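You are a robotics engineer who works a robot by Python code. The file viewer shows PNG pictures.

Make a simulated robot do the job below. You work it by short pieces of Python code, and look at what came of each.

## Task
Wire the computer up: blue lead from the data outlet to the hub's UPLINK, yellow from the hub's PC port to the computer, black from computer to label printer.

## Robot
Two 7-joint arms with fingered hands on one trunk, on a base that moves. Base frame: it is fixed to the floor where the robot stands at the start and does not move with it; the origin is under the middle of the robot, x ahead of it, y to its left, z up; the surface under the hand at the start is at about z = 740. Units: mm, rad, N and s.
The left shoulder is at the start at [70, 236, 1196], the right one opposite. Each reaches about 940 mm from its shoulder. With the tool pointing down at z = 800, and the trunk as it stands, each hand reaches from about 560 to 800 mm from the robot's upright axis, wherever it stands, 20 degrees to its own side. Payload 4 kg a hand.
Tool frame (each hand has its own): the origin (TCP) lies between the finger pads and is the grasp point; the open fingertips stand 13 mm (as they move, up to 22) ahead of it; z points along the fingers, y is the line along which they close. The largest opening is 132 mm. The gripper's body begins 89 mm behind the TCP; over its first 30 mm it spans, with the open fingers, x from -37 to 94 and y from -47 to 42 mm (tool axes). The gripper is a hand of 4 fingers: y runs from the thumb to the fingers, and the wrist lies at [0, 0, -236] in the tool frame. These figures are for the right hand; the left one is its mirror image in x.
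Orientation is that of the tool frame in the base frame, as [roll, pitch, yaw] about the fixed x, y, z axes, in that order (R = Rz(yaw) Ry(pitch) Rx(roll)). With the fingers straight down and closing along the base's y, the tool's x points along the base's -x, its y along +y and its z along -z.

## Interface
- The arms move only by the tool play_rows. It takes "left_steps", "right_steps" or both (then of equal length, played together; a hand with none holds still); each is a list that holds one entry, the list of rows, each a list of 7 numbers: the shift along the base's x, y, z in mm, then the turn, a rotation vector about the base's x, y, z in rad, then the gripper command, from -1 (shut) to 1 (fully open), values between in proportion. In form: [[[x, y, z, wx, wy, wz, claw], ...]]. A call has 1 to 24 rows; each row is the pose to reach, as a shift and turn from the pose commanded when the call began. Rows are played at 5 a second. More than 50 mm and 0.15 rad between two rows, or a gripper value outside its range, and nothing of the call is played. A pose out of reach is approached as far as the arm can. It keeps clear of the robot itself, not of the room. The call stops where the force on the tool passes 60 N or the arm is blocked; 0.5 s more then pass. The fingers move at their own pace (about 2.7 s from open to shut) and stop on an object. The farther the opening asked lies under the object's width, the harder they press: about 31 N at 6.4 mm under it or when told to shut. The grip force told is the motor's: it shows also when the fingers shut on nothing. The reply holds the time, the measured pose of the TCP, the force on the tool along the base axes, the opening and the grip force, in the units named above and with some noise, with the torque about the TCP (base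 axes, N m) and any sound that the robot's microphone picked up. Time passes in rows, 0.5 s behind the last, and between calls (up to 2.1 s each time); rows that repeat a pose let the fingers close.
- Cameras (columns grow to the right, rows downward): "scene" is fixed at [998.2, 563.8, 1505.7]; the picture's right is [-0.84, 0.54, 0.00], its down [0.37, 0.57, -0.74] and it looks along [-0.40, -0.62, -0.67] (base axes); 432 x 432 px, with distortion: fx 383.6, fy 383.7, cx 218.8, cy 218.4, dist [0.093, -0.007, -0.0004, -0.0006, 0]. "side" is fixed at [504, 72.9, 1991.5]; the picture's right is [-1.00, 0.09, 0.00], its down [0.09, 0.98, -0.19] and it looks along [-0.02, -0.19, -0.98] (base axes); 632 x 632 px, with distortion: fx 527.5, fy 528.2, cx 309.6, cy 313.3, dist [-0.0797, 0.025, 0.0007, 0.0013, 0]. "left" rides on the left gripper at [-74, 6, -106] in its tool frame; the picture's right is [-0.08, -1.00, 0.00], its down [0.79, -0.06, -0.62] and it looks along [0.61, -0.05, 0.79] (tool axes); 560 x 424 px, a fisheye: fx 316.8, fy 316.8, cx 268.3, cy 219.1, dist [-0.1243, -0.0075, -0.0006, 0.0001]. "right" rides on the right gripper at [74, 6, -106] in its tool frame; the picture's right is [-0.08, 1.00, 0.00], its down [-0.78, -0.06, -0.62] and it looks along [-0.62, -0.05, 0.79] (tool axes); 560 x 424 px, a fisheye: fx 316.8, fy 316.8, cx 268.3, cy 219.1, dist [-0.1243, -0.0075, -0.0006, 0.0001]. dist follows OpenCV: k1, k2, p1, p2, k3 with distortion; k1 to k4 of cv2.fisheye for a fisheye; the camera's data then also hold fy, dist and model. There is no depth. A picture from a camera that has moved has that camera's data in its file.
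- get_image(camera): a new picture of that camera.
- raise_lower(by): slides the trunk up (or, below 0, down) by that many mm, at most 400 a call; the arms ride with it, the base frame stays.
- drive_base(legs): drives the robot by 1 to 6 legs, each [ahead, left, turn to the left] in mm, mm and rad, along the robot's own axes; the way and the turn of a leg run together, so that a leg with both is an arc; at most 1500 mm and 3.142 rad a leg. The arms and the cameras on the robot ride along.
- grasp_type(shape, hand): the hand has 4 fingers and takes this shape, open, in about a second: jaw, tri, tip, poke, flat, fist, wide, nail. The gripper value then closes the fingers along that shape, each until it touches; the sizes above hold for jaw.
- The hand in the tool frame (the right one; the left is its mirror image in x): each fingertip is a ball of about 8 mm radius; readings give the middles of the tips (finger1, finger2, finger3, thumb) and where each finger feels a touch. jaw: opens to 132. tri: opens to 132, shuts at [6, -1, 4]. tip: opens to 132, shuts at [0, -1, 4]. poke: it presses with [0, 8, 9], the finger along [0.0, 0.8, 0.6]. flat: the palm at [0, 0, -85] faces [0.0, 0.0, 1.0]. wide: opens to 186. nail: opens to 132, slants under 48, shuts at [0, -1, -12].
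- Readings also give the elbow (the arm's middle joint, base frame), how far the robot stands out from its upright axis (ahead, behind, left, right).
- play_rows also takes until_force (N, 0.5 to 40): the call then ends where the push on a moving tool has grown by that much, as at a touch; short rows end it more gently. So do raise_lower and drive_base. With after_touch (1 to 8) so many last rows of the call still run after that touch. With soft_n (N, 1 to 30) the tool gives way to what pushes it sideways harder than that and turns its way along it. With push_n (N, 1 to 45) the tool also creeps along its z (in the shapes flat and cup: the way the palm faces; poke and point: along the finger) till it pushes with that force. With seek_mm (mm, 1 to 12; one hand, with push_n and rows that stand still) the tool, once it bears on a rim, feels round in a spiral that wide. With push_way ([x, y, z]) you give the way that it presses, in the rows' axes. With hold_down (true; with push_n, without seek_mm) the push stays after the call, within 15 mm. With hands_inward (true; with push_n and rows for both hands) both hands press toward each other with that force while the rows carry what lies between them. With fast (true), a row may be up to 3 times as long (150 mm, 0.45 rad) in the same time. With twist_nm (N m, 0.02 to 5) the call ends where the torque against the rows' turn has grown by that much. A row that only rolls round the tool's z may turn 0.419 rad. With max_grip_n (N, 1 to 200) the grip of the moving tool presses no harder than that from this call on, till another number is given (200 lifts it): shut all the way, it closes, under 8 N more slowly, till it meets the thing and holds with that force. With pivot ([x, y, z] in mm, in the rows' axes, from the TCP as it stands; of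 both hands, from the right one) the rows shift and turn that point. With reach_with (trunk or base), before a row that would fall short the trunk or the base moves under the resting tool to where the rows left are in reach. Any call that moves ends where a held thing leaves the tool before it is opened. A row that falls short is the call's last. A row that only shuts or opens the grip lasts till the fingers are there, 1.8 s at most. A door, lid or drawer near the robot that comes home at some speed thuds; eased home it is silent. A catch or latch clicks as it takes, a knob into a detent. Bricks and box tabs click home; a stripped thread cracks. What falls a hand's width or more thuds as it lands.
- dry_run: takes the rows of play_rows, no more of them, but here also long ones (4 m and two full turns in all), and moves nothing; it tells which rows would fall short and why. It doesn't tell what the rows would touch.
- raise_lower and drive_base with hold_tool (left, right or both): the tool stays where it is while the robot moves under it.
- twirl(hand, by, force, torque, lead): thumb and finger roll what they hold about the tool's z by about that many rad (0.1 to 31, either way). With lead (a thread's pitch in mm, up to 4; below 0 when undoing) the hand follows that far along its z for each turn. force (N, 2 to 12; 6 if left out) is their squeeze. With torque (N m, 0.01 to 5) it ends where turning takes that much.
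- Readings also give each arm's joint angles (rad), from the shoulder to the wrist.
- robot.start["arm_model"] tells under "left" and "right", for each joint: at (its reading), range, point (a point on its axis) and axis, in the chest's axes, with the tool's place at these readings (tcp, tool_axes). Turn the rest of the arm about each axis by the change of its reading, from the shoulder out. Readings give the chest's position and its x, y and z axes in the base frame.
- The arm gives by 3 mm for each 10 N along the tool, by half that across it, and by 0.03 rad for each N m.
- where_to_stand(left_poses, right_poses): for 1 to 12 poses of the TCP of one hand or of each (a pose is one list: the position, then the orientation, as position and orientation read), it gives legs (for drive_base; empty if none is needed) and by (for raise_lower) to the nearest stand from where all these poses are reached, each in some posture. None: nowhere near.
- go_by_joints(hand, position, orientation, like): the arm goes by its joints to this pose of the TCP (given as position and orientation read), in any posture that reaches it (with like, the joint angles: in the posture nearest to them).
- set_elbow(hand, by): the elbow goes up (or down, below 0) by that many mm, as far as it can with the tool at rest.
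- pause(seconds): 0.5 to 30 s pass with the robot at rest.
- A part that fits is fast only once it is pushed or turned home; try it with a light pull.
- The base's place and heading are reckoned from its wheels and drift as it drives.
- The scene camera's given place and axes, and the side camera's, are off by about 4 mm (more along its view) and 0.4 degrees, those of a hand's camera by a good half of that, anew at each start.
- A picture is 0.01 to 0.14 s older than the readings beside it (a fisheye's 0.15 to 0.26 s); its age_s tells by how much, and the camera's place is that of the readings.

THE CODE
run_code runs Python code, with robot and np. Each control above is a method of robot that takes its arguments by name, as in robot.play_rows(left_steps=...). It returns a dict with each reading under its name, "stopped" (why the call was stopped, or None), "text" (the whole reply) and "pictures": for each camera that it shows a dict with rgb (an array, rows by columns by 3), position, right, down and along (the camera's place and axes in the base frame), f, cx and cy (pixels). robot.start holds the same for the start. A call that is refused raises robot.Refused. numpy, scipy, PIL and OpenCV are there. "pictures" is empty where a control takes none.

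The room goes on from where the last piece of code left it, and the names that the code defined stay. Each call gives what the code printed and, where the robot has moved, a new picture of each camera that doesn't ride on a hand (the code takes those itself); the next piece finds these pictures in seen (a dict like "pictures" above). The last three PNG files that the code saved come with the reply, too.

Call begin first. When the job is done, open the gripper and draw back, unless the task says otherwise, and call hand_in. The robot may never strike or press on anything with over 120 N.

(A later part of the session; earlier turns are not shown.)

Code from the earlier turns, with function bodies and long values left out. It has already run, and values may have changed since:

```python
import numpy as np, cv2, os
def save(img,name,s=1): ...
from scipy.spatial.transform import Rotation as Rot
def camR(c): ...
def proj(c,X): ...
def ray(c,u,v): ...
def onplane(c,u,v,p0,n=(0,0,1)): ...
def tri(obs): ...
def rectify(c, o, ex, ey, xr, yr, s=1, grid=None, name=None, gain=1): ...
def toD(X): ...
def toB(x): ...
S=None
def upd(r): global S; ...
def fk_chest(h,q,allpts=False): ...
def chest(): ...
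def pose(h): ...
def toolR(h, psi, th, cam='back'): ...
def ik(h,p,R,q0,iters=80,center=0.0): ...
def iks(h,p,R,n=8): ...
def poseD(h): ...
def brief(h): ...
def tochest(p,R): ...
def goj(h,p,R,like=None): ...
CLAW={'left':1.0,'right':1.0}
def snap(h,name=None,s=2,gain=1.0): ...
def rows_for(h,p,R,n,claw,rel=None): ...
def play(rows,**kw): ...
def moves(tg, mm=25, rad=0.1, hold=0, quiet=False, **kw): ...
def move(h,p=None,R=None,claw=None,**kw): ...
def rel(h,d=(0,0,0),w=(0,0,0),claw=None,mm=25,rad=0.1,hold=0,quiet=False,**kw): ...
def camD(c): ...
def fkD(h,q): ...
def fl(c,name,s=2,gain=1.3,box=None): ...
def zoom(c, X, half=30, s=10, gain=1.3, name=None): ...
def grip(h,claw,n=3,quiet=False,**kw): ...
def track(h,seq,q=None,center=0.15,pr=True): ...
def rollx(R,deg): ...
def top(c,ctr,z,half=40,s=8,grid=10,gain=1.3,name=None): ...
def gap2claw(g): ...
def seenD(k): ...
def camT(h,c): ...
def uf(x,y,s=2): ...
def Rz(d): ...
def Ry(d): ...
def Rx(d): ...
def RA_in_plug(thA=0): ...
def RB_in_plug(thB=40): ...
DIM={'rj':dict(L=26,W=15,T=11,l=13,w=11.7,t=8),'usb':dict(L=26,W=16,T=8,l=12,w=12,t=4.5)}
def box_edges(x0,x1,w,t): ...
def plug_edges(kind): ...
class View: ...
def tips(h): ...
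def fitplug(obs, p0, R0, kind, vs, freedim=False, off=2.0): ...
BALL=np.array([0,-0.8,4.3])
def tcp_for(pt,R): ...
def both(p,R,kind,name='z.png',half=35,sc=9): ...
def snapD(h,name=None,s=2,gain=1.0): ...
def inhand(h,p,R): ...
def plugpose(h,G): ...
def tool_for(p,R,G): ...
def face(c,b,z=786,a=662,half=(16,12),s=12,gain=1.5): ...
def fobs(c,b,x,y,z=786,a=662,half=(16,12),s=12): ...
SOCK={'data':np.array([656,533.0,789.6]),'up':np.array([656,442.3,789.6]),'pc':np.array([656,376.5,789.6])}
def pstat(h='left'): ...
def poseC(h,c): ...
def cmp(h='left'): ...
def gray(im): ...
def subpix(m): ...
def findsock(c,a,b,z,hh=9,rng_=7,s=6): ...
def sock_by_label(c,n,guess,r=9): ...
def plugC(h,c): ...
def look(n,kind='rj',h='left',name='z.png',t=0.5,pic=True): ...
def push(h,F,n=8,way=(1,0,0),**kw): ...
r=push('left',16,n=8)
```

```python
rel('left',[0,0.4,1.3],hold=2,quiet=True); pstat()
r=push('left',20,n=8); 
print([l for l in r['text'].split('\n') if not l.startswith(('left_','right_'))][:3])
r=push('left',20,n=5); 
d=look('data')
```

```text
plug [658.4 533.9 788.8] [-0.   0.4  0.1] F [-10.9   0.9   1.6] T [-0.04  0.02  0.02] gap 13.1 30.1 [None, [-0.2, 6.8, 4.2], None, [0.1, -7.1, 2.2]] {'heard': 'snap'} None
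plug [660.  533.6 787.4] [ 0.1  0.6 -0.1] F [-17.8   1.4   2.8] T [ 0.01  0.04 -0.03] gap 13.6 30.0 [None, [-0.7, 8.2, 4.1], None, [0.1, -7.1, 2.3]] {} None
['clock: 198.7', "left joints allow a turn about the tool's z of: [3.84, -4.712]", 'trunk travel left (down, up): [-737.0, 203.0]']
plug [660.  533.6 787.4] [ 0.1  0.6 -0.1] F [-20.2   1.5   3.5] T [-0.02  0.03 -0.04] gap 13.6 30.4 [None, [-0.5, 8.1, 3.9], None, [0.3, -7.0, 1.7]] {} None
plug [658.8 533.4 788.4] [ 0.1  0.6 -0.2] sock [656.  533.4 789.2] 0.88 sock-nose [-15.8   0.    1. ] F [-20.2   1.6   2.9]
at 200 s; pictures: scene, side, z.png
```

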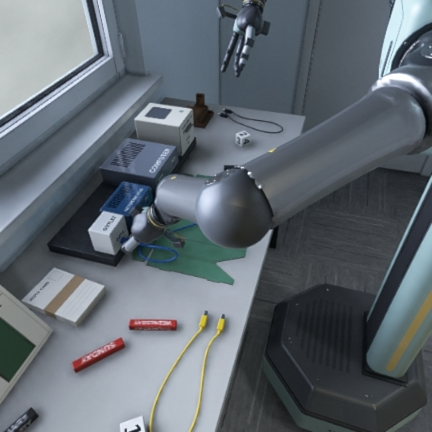

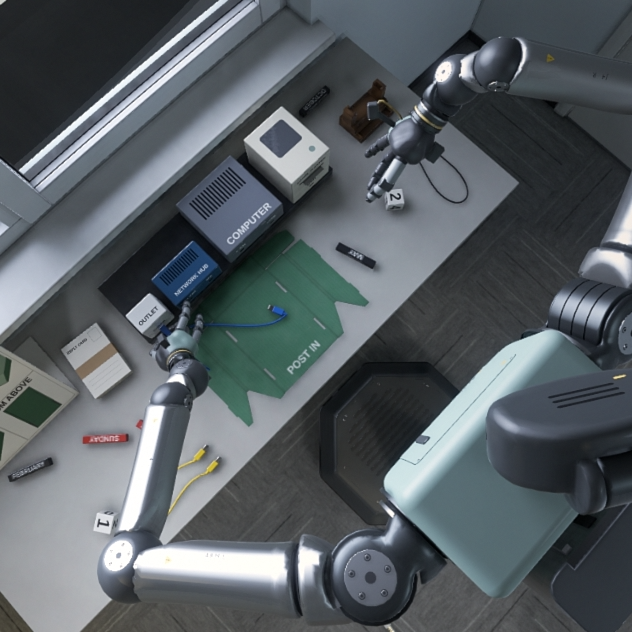

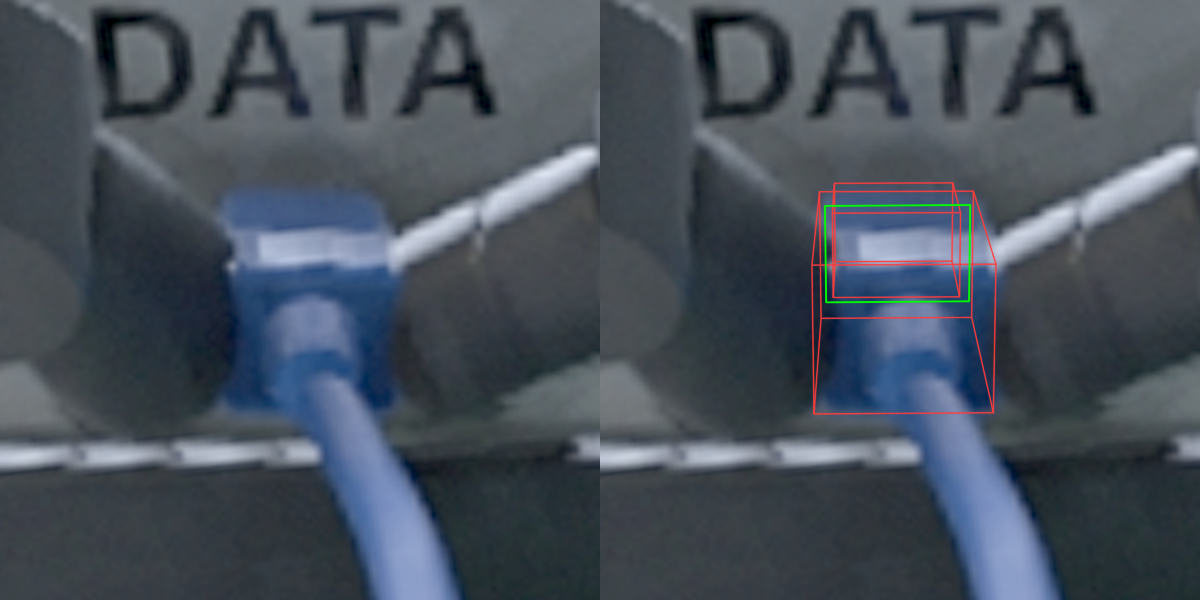

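```python
def Fm(h): return toD(S.get(h+'_mean force',S[h+'_wrist_force']))
def relax(h,tgt=(0,0,0),n=5,tol=0.8):
    for i in range(n):
        upd(robot.pause(seconds=0.5)); e=Fm(h)-np.array(tgt)
        if np.abs(e).max()<tol: break
        rel(h,np.clip(e*0.17,-4,4),quiet=True)
    pstat(h)
relax('left'); relax('left',(4,0,0)); relax('left')
grip('left',gap2claw(26),n=3)
rel('left',[-12,0,22],mm=8,quiet=True); rel('left',[-25,0,50],mm=15,hold=2)
cl=snapD('left'); fl(cl,'l1.png')
```

```text
plug [658.6 533.5 789.6] [0.1 0.1 0.1] F [-3.2  1.4  0.5] T [ 0.04  0.02 -0.01] gap 13.5 30.4 [None, [0.4, 7.9, 3.9], None, [0.3, -6.5, 2.3]] {} None
plug [658.9 533.4 790.7] [-0.  -0.2  0.1] F [ 2.7 -0.7 -0.1] T [ 0.01  0.03 -0.07] gap 13.2 29.6 [None, [0.0, 7.5, 3.4], None, [0.5, -6.7, 2.0]] {} None
plug [658.3 533.  791.1] [-0.  -0.2  0.2] F [-2.3  1.6  0.5] T [ 0.02 -0.03 -0.03] gap 13.5 30.2 [None, [0.7, 8.1, 4.6], None, [-0.1, -6.6, 1.4]] {} None
left claw -0.6060606060606061 gap 28.4 grip 0.1 [[-23.2, 101.7, -12.5], [-0.3, 21.0, 5.0], [23.4, 102.7, -11.9], [-0.1, -24.1, 2.2]] {} None
left pos [597.3 532.3 867.5] z [ 0.64 -0.06 -0.77] y [-0.05 -1.    0.03] F [-0.  -1.7  0.2] gap 28.4 grip 0.0 q [ 1.44  1.02 -1.9   2.   -0.6  -0.72  0.62] elb [ 272.  799. 1219.] stop None
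at 219 s; pictures: scene, side, l1.png
```

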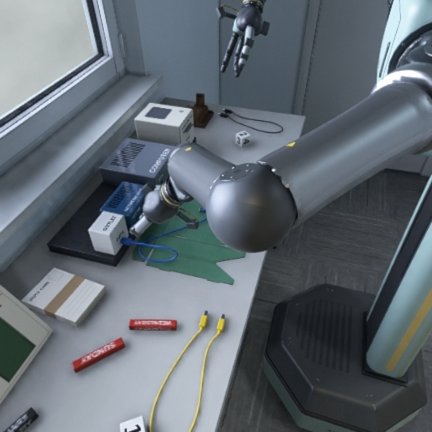

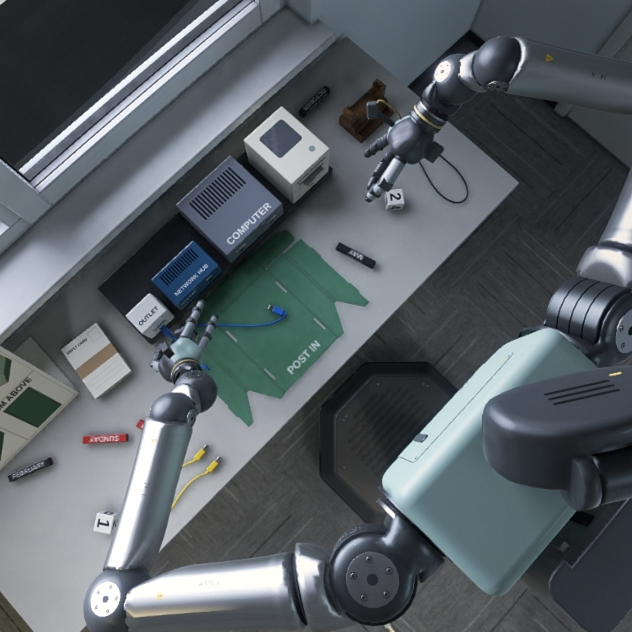

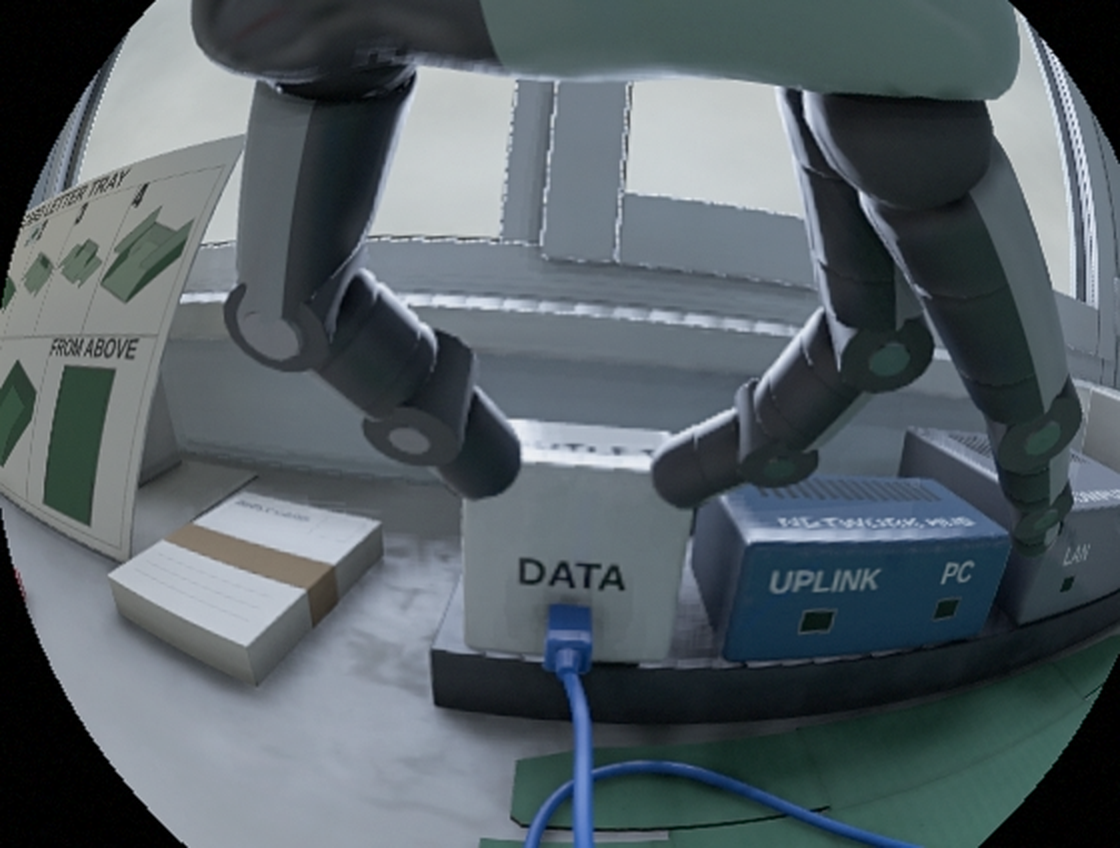

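```python
def relax(h,tgt=(0,0,0),n=6,tol=0.9):
    for i in range(n):
        upd(robot.pause(seconds=0.5)); e=Fm(h)-np.array(tgt)
        if np.abs(e).max()<tol: break
        rel(h,np.clip(e*0.075,-2,2),quiet=True)
    pstat(h)
move('left',[560,400,880],toolR('left',0,25),quiet=True)
move('left',[520,330,820],toolR('left',0,15),hold=3)
c1=snapD('left'); fl(c1,'l1.png')
top(c1,[495,330],755,half=50,s=7,name='z.png');
```

```text
left pos [519.4 328.4 821.9] z [ 0.26 -0.   -0.97] y [ 0.01 -1.    0.  ] F [0.1 1.6 0. ] gap 28.4 grip 0.2 q [ 1.45  0.32 -1.82  1.73 -1.25 -0.42  1.39] elb [ 402.  598. 1210.] stop None
at 222 s; pictures: scene, side, l1.png, z.png
```

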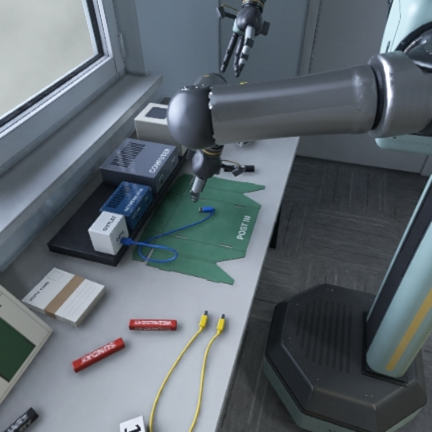

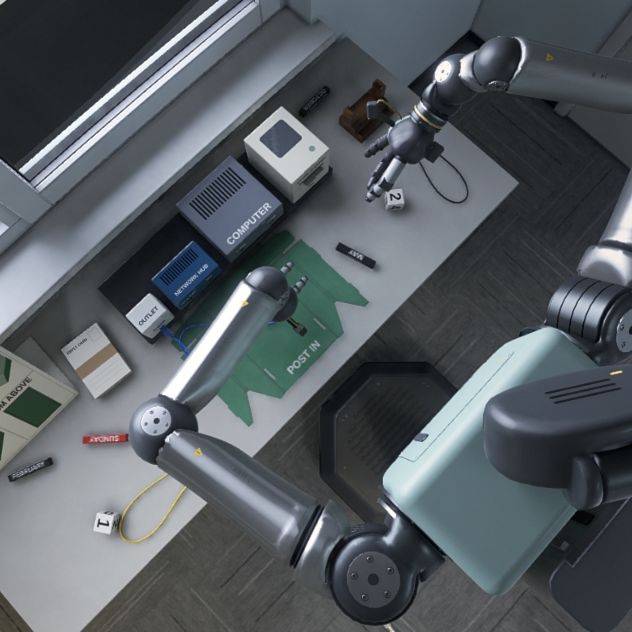

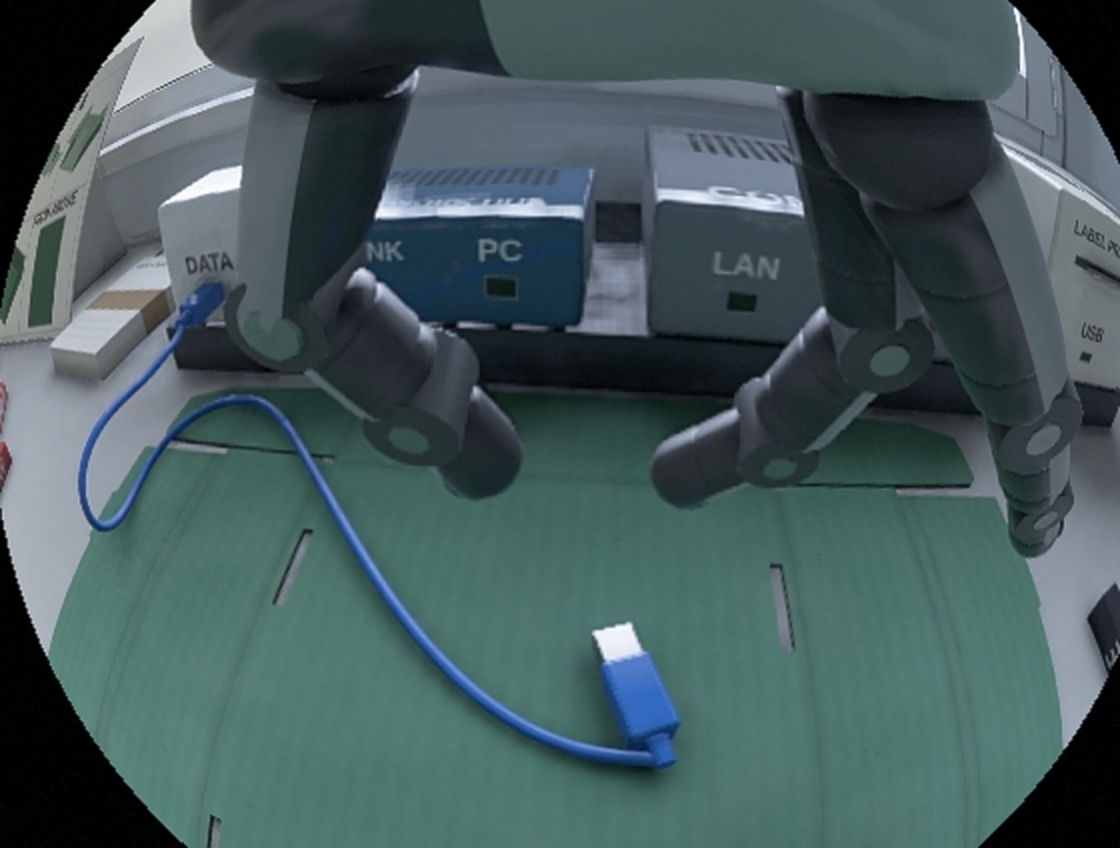

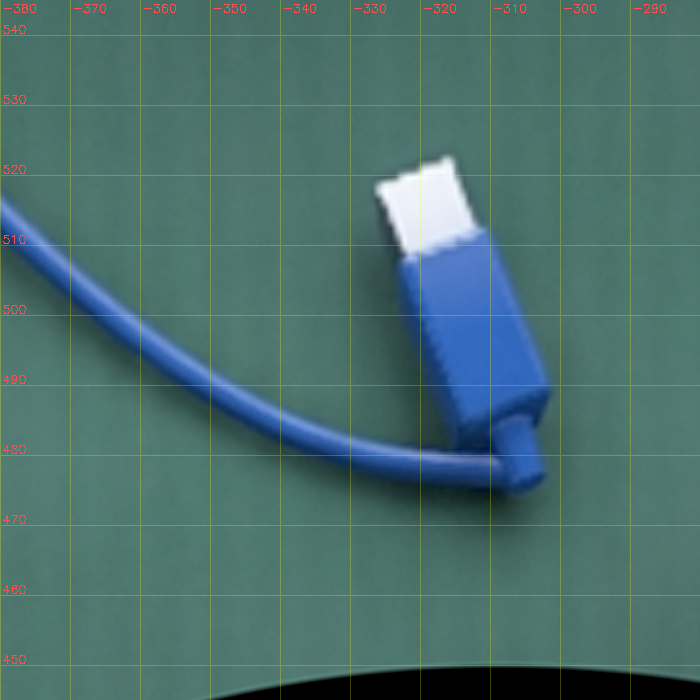

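```python
pq=np.array([510.2,316.8,749.]); Rq=Rz(21)
RB=Rq@Rz(-3)@RB_in_plug(33)
move('left',tcp_for(pq+Rq@np.array([-14,0,25]),RB),RB,claw=gap2claw(24),mm=15,hold=3)
def viewplug(h,p,R,kind,name='z.png',half=30,sc=10,gain=1.4):
    c=snapD(h); v=View(c,p-R[:,0]*10,half,sc,gain=gain); raw=v.im.copy(); v.draw(plug_edges(kind),p,R)
    ph,Rh=poseC(h,c)
    for t in np.array(S[h+'_fingertips'])[[1,3]]: v.ball(ph+Rh@t,col=(0,255,0))
    save(np.hstack([raw,v.im]),name); return v
v=viewplug('left',pq,Rq,'rj')
```

```text
left pos [495.7 310.1 777.4] z [ 0.54  0.08 -0.84] y [ 0.26 -0.96  0.07] F [-0.4  0.5 -0.1] gap 24.0 grip 0.0 q [ 1.38  0.11 -2.04  1.76 -1.3  -0.84  2.02] elb [ 409.  529. 1178.] stop None
at 224 s; pictures: scene, side, z.png
```

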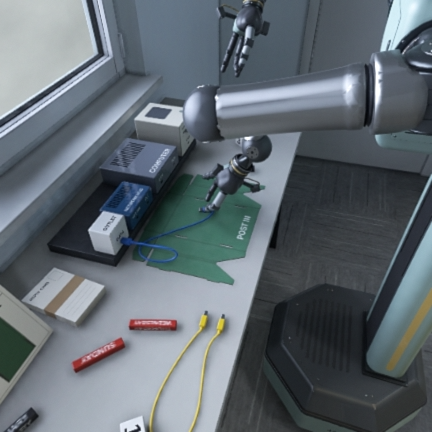

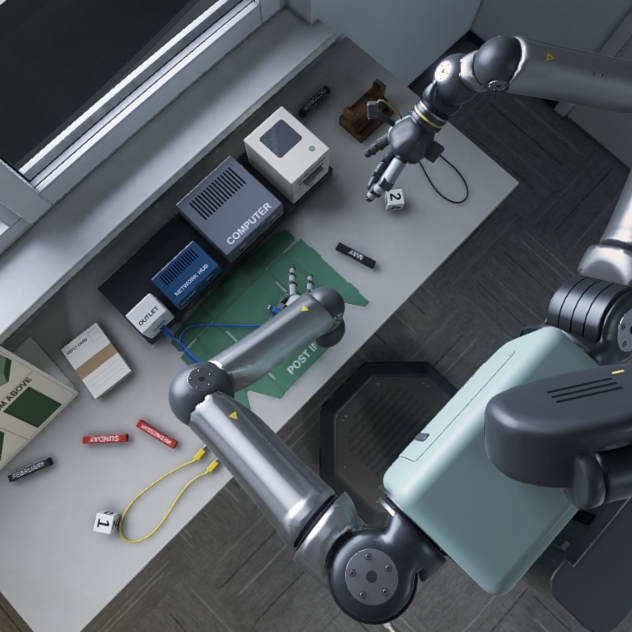

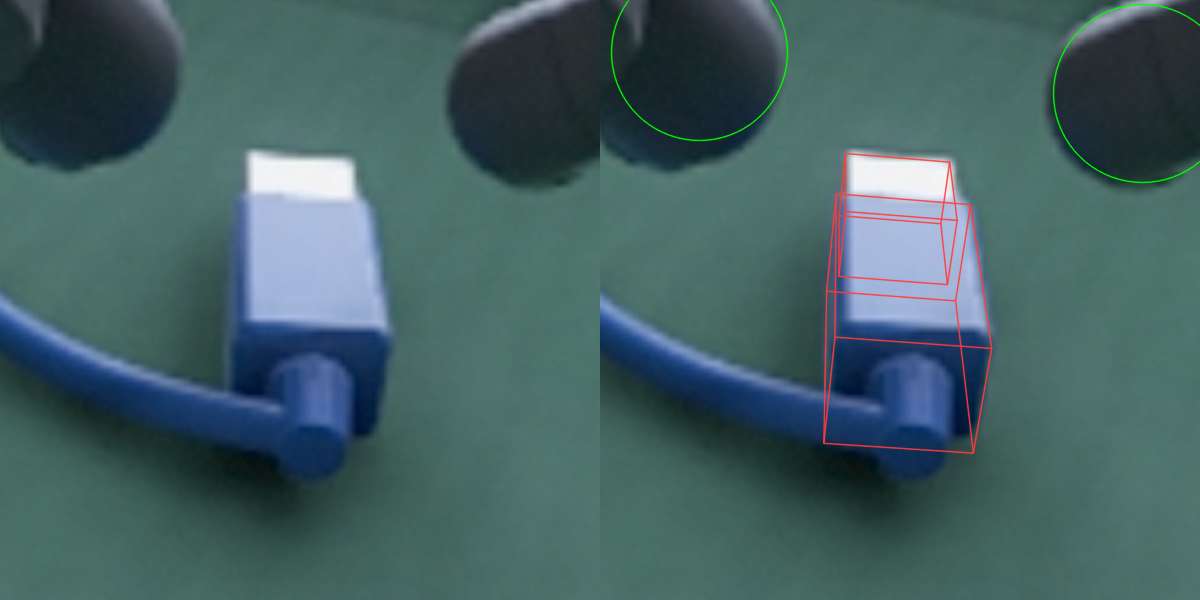

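```python
DIM['rj'].update(L=24)
rel('left',[0,0,-12],mm=6,quiet=True)
rel('left',[0,0,-16],mm=2,until_force=2); print(S.get('left_touch'))
rel('left',[0,0,0.8],quiet=True)
rel('left',Rq@np.array([-4,0,0]),mm=1.5,hold=2); print(S.get('left_touch'),tips('left'))
v=viewplug('left',pq,Rq,'rj')
```

```text
left pos [497.2 310.8 759.8] z [ 0.54  0.09 -0.84] y [ 0.26 -0.96  0.07] F [-0.4  0.3  1.3] gap 24.0 grip 0.1 q [ 1.34  0.1  -2.06  1.73 -1.25 -0.86  1.97] elb [ 401.  530. 1164.] stop stopped in row 5 (left hand): the force on the tool changed by as much as was asked; the commanded pose now lies on the row's line, as far along as the tool got
[None, None, None, [-6.2, -24.3, 15.9]]
left pos [492.5 310.  760.3] z [ 0.54  0.08 -0.84] y [ 0.26 -0.96  0.07] F [ 0.4 -0.2  0. ] gap 24.0 grip 0.0 q [ 1.34  0.1  -2.06  1.73 -1.26 -0.87  1.99] elb [ 405.  526. 1164.] stop None
None [[494.69 204.12 764.96]
 [499.6  292.21 757.46]
 [531.91 223.29 784.88]
 [489.59 330.7  755.6 ]]
at 228 s; pictures: scene, side, z.png
```

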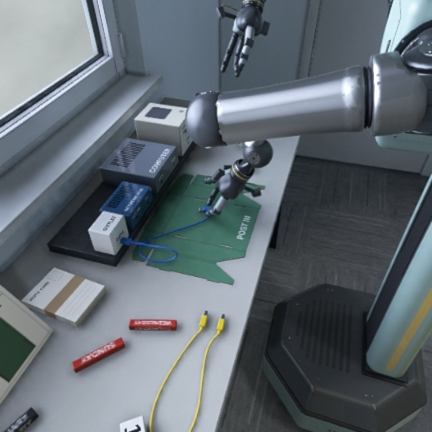

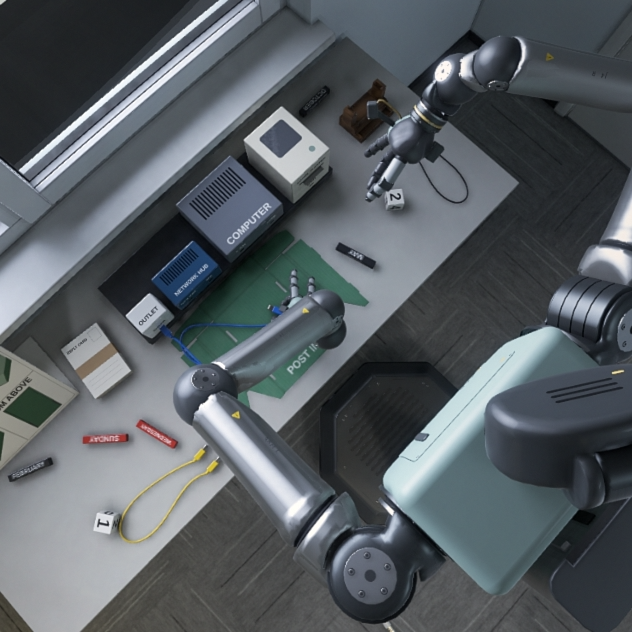

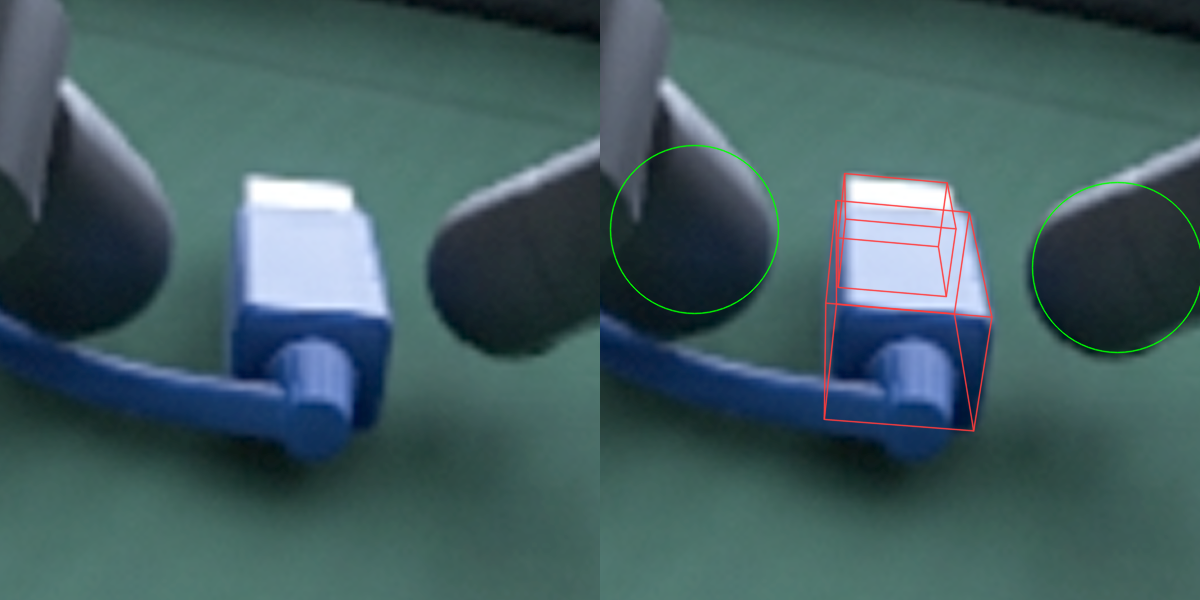

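```python
def touchW(h):
    p,R=poseD(h); t=S.get(h+'_touch')
    return None if not t else [None if x is None else (p+R@np.array(x)).round(1).tolist() for x in t]
def rotabout(h,Rnew,ptool=BALL,d=(0,0,0),**kw):
    p,R=poseD(h); w=Rot.from_matrix(Rnew@R.T).as_rotvec()
    return rel(h,R@ptool-Rnew@ptool+np.array(d),w,**kw)
for th,ro in [(33,-4.5),(18,-1),(5,0)]:
    Rn=Rq@rollx(toolR('left',0,th),ro)
    rel('left',[0,0,3],quiet=True); rotabout('left',Rn,quiet=True)
    rel('left',[0,0,-12],mm=1,until_force=2.5,quiet=True)
    print(th,ro,S.get('left_touch'),touchW('left'),tips('left')[:,2],Fm('left'))
v=viewplug('left',pq,Rq,'rj')
```

```text
left pos [492.3 309.  760.1] z [ 0.54  0.13 -0.83] y [ 0.32 -0.95  0.06] F [0.6 0.2 0.6] gap 24.1 grip 0.0 q [ 1.33  0.05 -2.07  1.69 -1.32 -0.85  2.09] elb [ 405.  507. 1166.] stop stopped in row 7 (left hand): the force on the tool changed by as much as was asked; the commanded pose now lies on the row's line, as far along as the tool got
33 -4.5 None None [763.47 757.08 783.83 755.74] [0.55 0.19 0.6 ]
left pos [493.3 310.2 760.5] z [ 0.29  0.1  -0.95] y [ 0.36 -0.93  0.02] F [0.3 0.4 1.2] gap 24.2 grip 0.0 q [ 1.36  0.15 -1.94  1.62 -1.25 -0.54  1.86] elb [ 406.  540. 1175.] stop stopped in row 5 (left hand): the force on the tool changed by as much as was asked; the commanded pose now lies on the row's line, as far along as the tool got
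18 -1 None None [766.21 756.22 775.48 756.64] [0.32 0.38 1.2 ]
left pos [494.  308.6 761.1] z [ 0.08  0.03 -1.  ] y [ 0.36 -0.93  0.  ] F [-0.5  0.4  0.5] gap 24.2 grip 0.1 q [ 1.35  0.2  -1.86  1.5  -1.22 -0.28  1.66] elb [ 402.  557. 1173.] stop stopped in row 6 (left hand): the force on the tool changed by as much as was asked; the commanded pose now lies on the row's line, as far along as the tool got
5 0 None None [770.96 756.43 769.97 757.36] [-0.46  0.39  0.5 ]
at 237 s; pictures: scene, side, z.png
```

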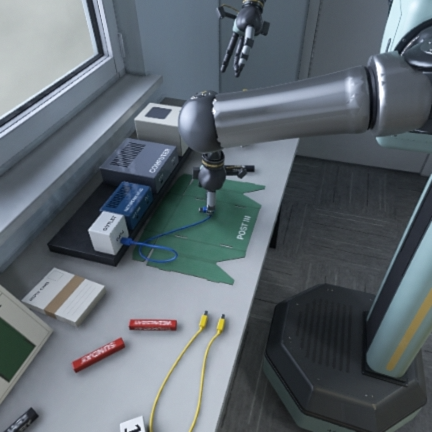

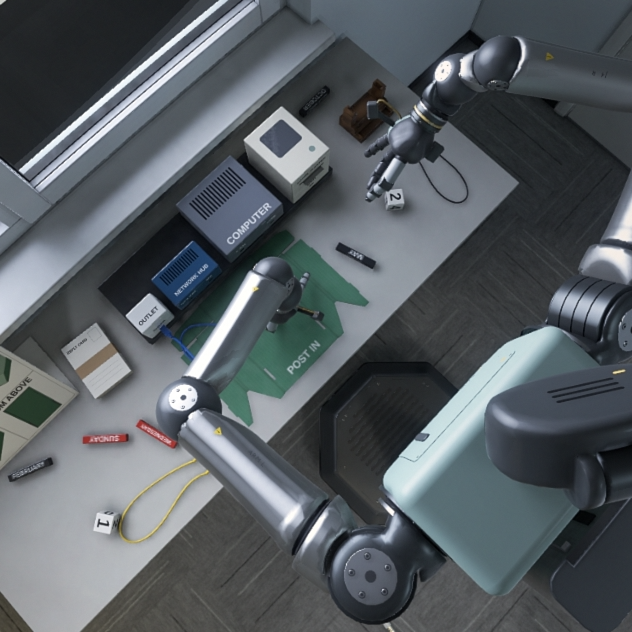

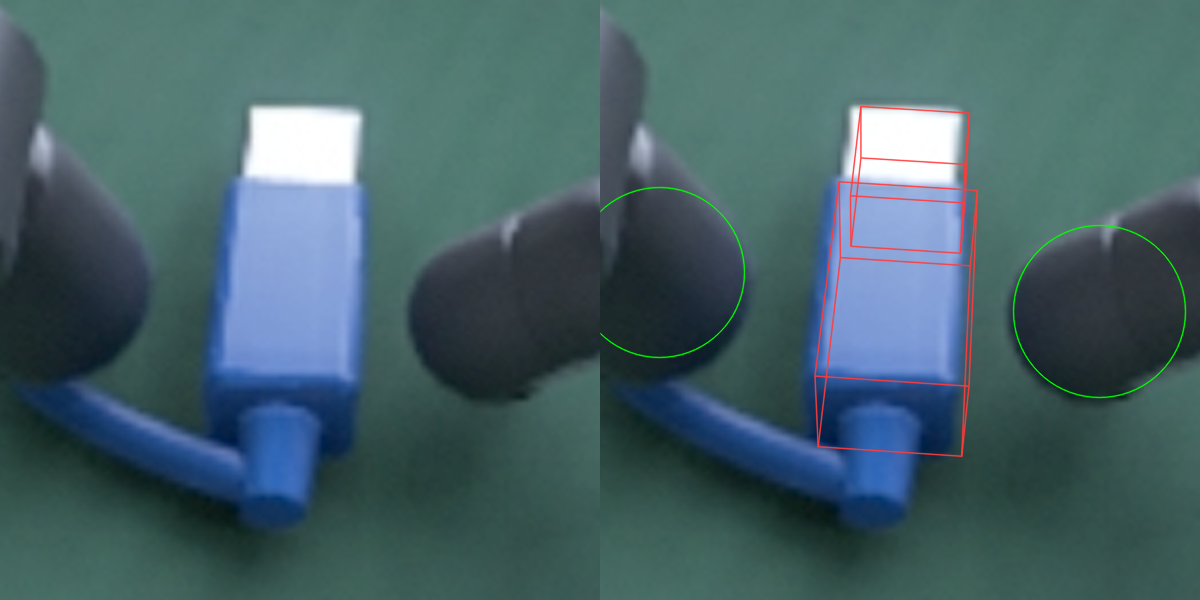

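```python
for i in range(3):
    r=play({'left':[[0,0,0,0,0,0,CLAW['left']]]*5},push_n=3+i,push_way=[0,0,-1])
    print(S.get('left_touch'),touchW('left'),S['left_fingertips'],poseD('left')[0],Fm('left'),toD(S['left_ft_torque']))
v=viewplug('left',pq,Rq,'rj',half=45,sc=7)
```

```text
None None [[-22.8, 102.9, -11.6], [-0.4, 18.8, 4.7], [22.7, 95.5, -6.7], [0.1, -22.2, 3.7]] [493.87 308.22 760.7 ] [0.24 0.23 2.68] [0.06 0.02 0.  ]
None None [[-22.8, 102.9, -11.6], [-0.4, 18.8, 4.7], [22.7, 95.5, -6.7], [0.1, -22.2, 3.7]] [493.85 308.36 760.7 ] [0.35 0.62 3.75] [ 0.06  0.01 -0.01]
None None [[-22.8, 102.9, -11.6], [-0.4, 18.8, 4.7], [22.7, 95.5, -6.7], [0.2, -21.7, 3.4]] [494.44 309.83 760.6 ] [-0.03  0.79  4.62] [0.07 0.07 0.  ]
at 241 s; pictures: scene, side, z.png
```

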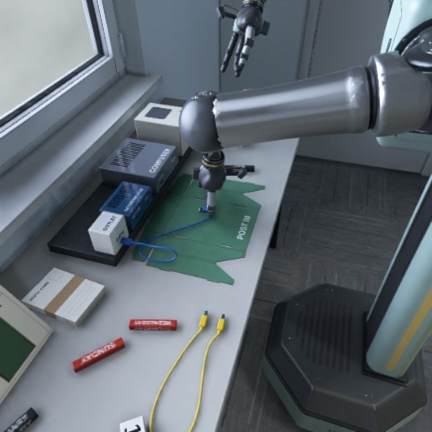

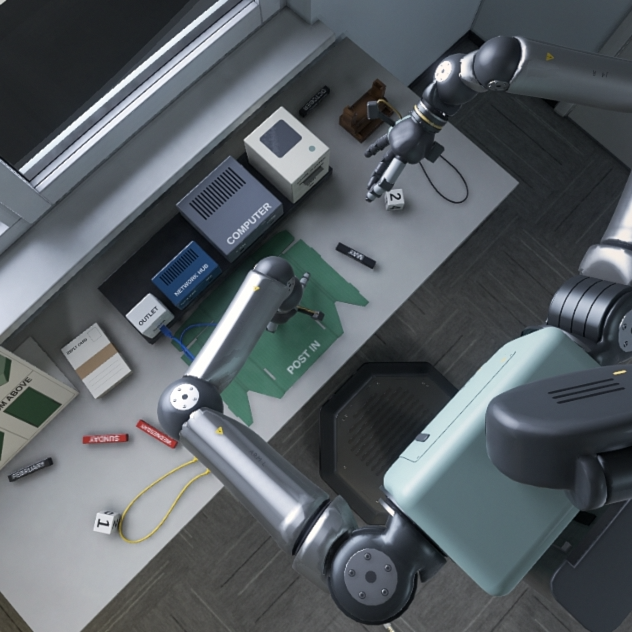

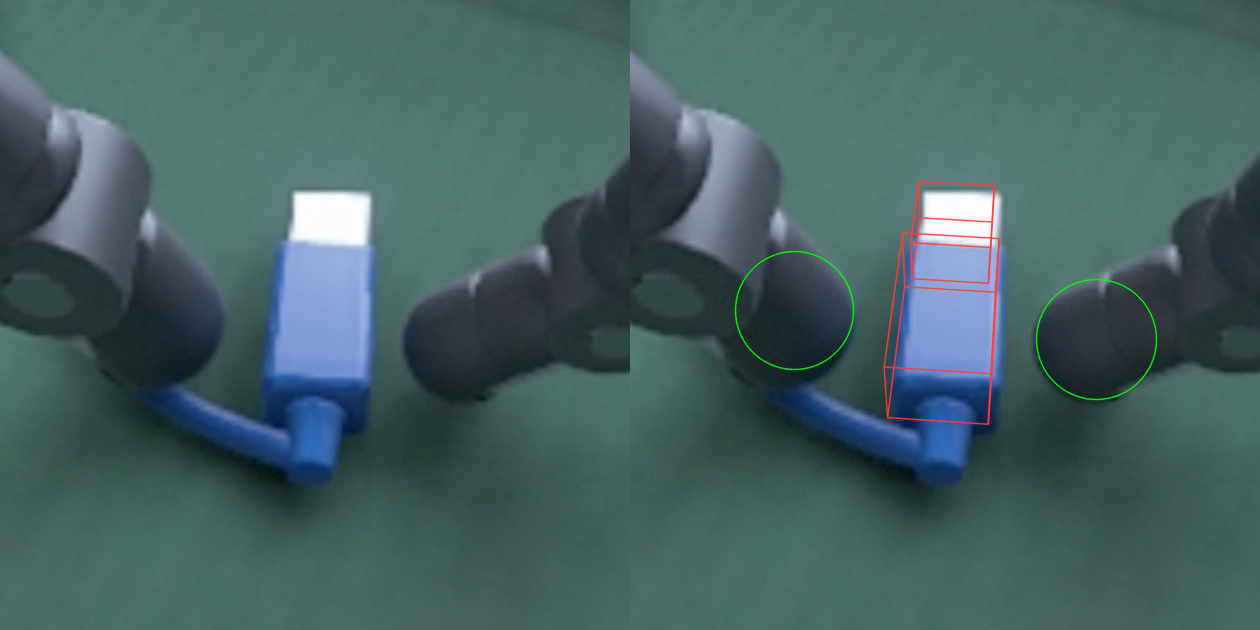

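```python
rel('left',[0,0,5],quiet=True)
Rn=Rq@Rz(-3)@rollx(toolR('left',0,30),-3.5)
rotabout('left',Rn,d=Rq@np.array([17,0,0]),quiet=True)
rel('left',[0,0,-16],mm=1,until_force=2.5,quiet=True)
r=play({'left':[[0,0,0,0,0,0,CLAW['left']]]*4},push_n=2.5,push_way=[0,0,-1])
print(S.get('left_touch'),touchW('left'),tips('left'),Fm('left'),toD(S['left_ft_torque']))
v=viewplug('left',pq,Rq,'rj',half=45,sc=7)
```

```text
left pos [509.1 313.5 760.5] z [ 0.49  0.1  -0.86] y [ 0.29 -0.96  0.06] F [ 0.8 -0.   0.8] gap 23.8 grip 0.1 q [ 1.33  0.14 -2.01  1.68 -1.23 -0.81  1.88] elb [ 404.  539. 1164.] stop stopped in row 5 (left hand): the force on the tool changed by as much as was asked; the commanded pose now lies on the row's line, as far along as the tool got
[None, None, None, [-5.3, -23.7, 14.1]] [None, None, None, [504.7, 337.8, 743.4]] [[513.4  209.35 763.6 ]
 [516.13 297.54 756.24]
 [551.15 229.21 781.74]
 [505.14 335.73 755.88]] [0.19 0.13 2.53] [ 0.07 -0.02 -0.02]
at 246 s; pictures: scene, side, z.png
```

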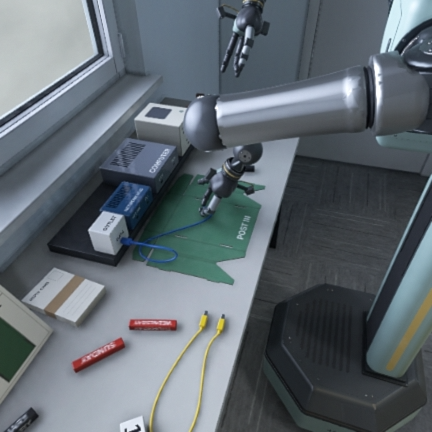

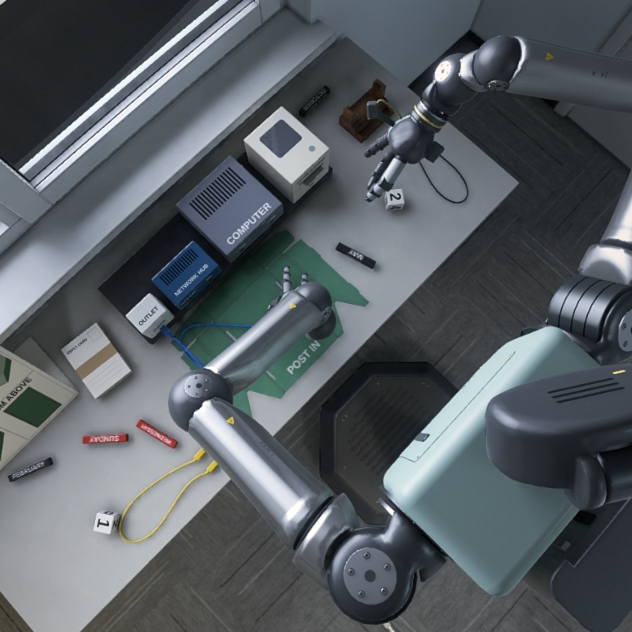

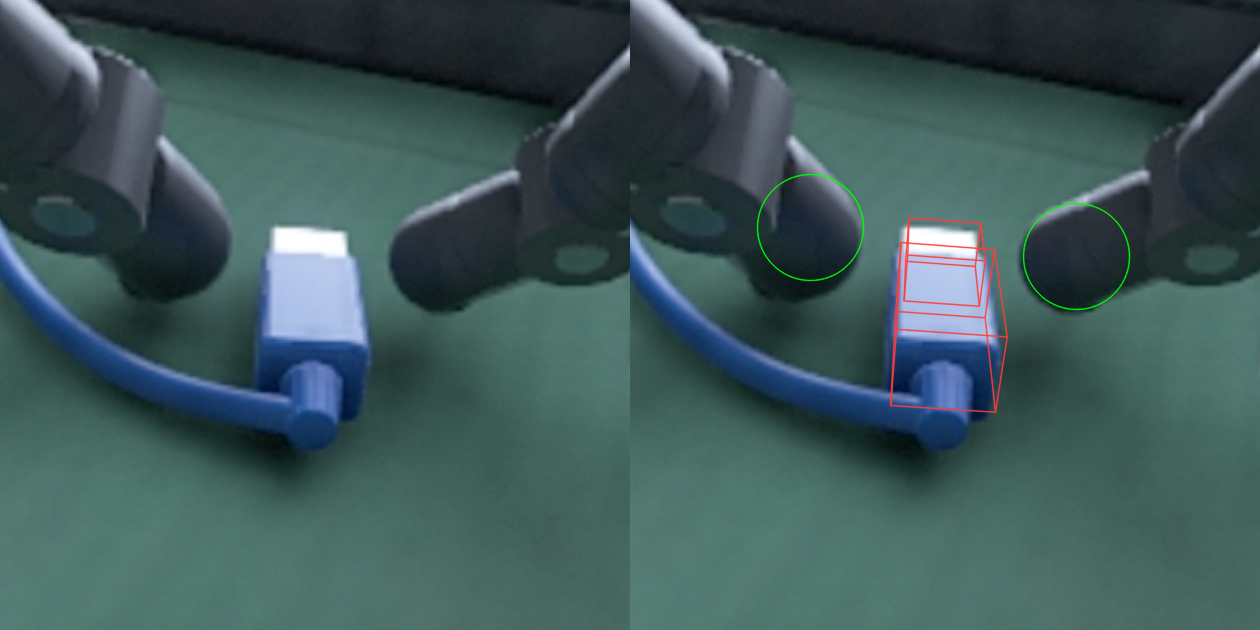

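```python
rel('left',[0,0,0.9],quiet=True)
Rn=Rq@Rz(-2)@rollx(toolR('left',0,28),0.5)
rotabout('left',Rn,ptool=np.array([-5.3,-23.7,14.1]),quiet=True)
p_=tips('left')[[1,3]].mean(0); e=Rq.T@(p_-pq); print(e)
rel('left',Rq@np.array([-16.5-e[0],-e[1]+0.3,0]),mm=2,hold=1); print(tips('left'))
grip('left',gap2claw(6),n=5,max_grip_n=6); brief('left')
rel('left',[0,0,20],mm=4,hold=1); print(S.get('left_touch'))
v=viewplug('left',pq+[0,0,20],Rq,'rj',half=30,sc=10)
```

```text
[ 0.75 -0.08  5.64]
left pos [493.9 308.9 758.7] z [ 0.45  0.17 -0.88] y [ 0.33 -0.94 -0.01] F [-0.3  0.6 -0.5] gap 24.7 grip 0.1 q [ 1.37  0.03 -2.06  1.62 -1.31 -0.69  2.02] elb [ 403.  504. 1179.] stop None
[[503.77 203.38 756.91]
 [501.92 291.86 754.17]
 [541.37 224.16 774.34]
 [487.87 330.26 756.12]]
left claw -0.9090909090909091 gap 11.7 grip 4.0 [[-22.6, 90.8, -2.5], [0.6, 13.0, 4.9], [22.9, 92.4, -4.4], [-0.2, -15.3, 3.4]] {'left_touch': [[-26.3, 91.6, 3.1], [-0.5, 6.6, 5.1], None, [-0.2, -8.3, 3.5]]} None
left pos [493.9 308.6 758.9] z [ 0.45  0.16 -0.88] y [ 0.33 -0.94 -0.01] F [-0.7 -0.2  0.7] gap 11.7 grip 4.0 q [ 1.37  0.03 -2.06  1.63 -1.31 -0.69  2.02] elb [ 406.  501. 1177.] stop None
left pos [493.5 310.  777.7] z [ 0.45  0.17 -0.88] y [ 0.33 -0.94 -0.01] F [-0.2 -0.7  0.3] gap 12.3 grip 2.9 q [ 1.45  0.   -2.1   1.68 -1.31 -0.62  2.09] elb [ 412.  494. 1205.] stop None
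[None, [0.7, 6.6, 4.7], None, [-0.6, -8.0, 3.5]]
at 253 s; pictures: scene, side, z.png
```

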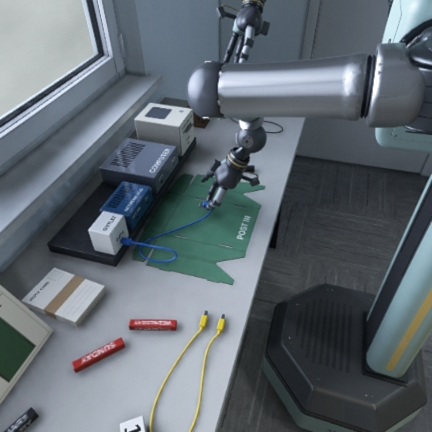

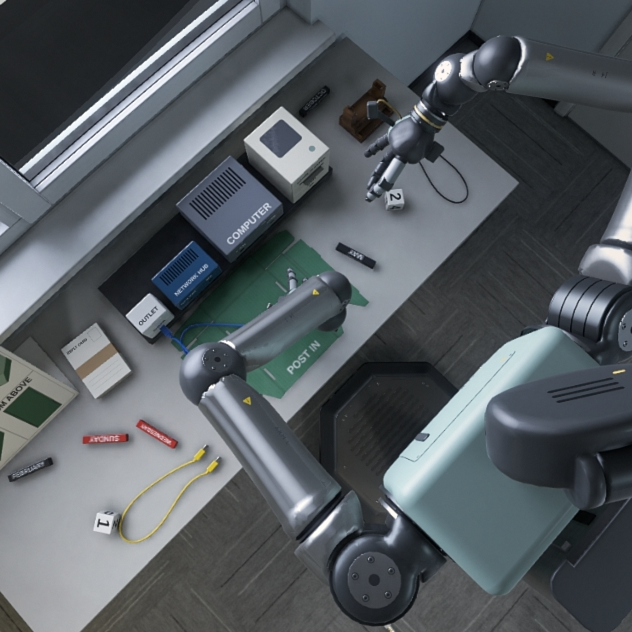

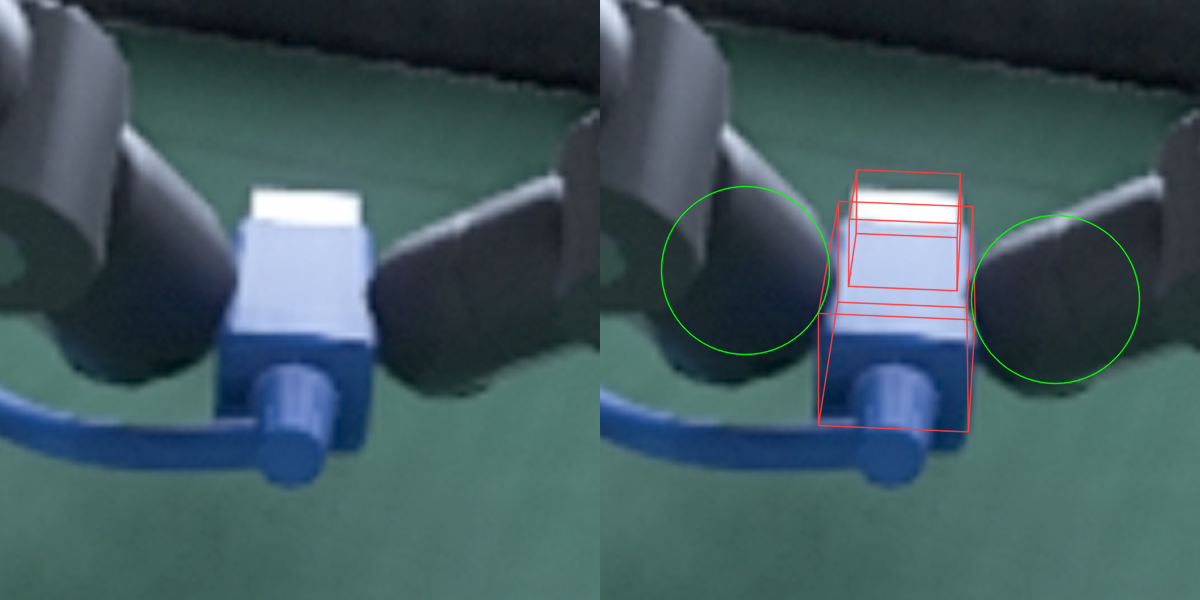

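```python
grip('left',gap2claw(6),n=6,max_grip_n=20)
upd(robot.pause(seconds=2)); print(S['left_finger_gap'],S['left_grasp_force'],S['left_fingertips'],S.get('left_touch'))
v=viewplug('left',pq+[0,0,18],Rq,'rj',half=20,sc=16)
```

```text
left claw -0.9090909090909091 gap 11.5 grip 9.0 [[-22.9, 78.0, 4.1], [0.6, 13.0, 4.9], [22.9, 79.2, 2.9], [-0.7, -14.9, 2.4]] {'left_touch': [None, [-0.6, 7.6, 4.4], None, [-0.2, -6.5, 4.7]]} None
11.5 9.3 [[-22.9, 78.0, 4.1], [0.6, 13.0, 4.9], [23.2, 79.2, 4.1], [-0.7, -14.9, 2.4]] [None, [-0.2, 7.0, 5.1], None, [-0.4, -6.5, 3.8]]
at 257 s; pictures: scene, side, z.png
```

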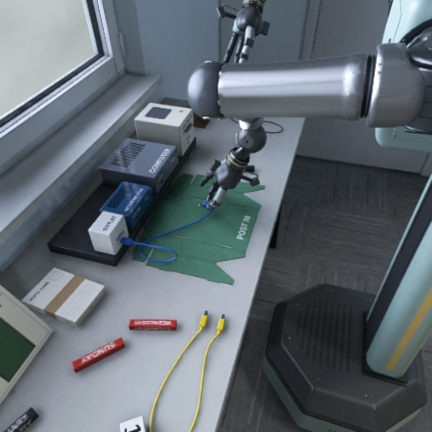

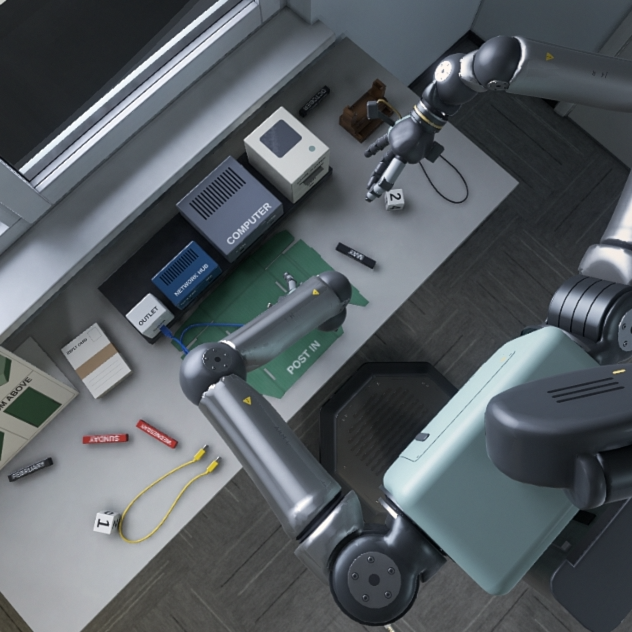

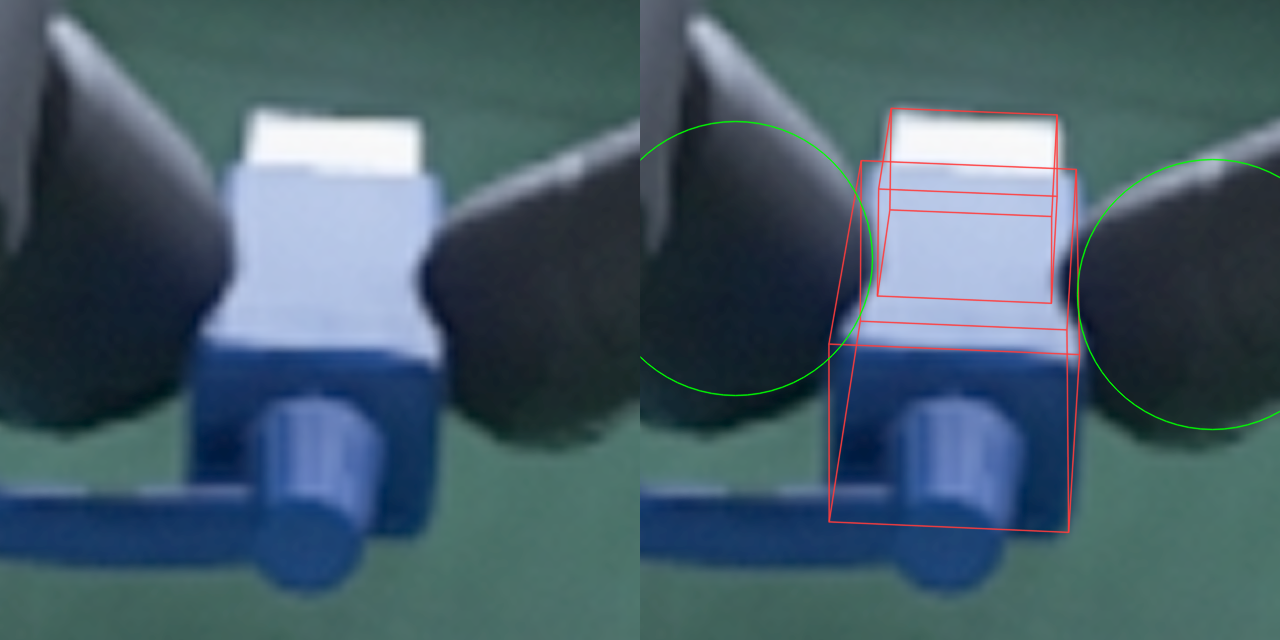

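```python
def setG(h,c,p,R):
    ph,Rh=poseC(h,c); return Rh.T@(p-ph),Rh.T@R
G=setG('left',v.c,pq+[0,0,18]+0.2*v.ex-0.3*v.ey,Rq); print(G[0],(G[1].T@(BALL-G[0])))
SOCK['data']=np.array([657.5,533,789.3]); SOCK['up']=np.array([657.5,441.5,789.3]); SOCK['pc']=np.array([657.5,376.5,789.3])
move('left',*tool_for([560,380,810],Rz(8),G),mm=15,quiet=True)
move('left',*tool_for(SOCK['up']-[35,0,-5],np.eye(3),G),mm=15,quiet=True)
move('left',*tool_for(SOCK['up']-[19,0,0],np.eye(3),G),mm=6,hold=2,until_force=3)
d=look('up')
```

```text
[11.12 -2.15 17.59] [-16.14  -0.93   6.4 ]
left pos [619.4 439.9 799.6] z [ 0.48 -0.01 -0.88] y [-0.04 -1.   -0.01] F [-0.2  0.1  0.1] gap 11.4 grip 9.3 q [ 1.57  0.5  -2.16  1.67 -0.74 -0.51  1.04] elb [ 386.  663. 1241.] stop None
plug [637.6 441.6 789.3] [ 0.  -0.  -0.1] sock [657.5 441.8 789.7] 0.93 sock-nose [6.9 0.2 0.4] F [-0.  -0.6  0.2]
at 262 s; pictures: scene, side, z.png
```

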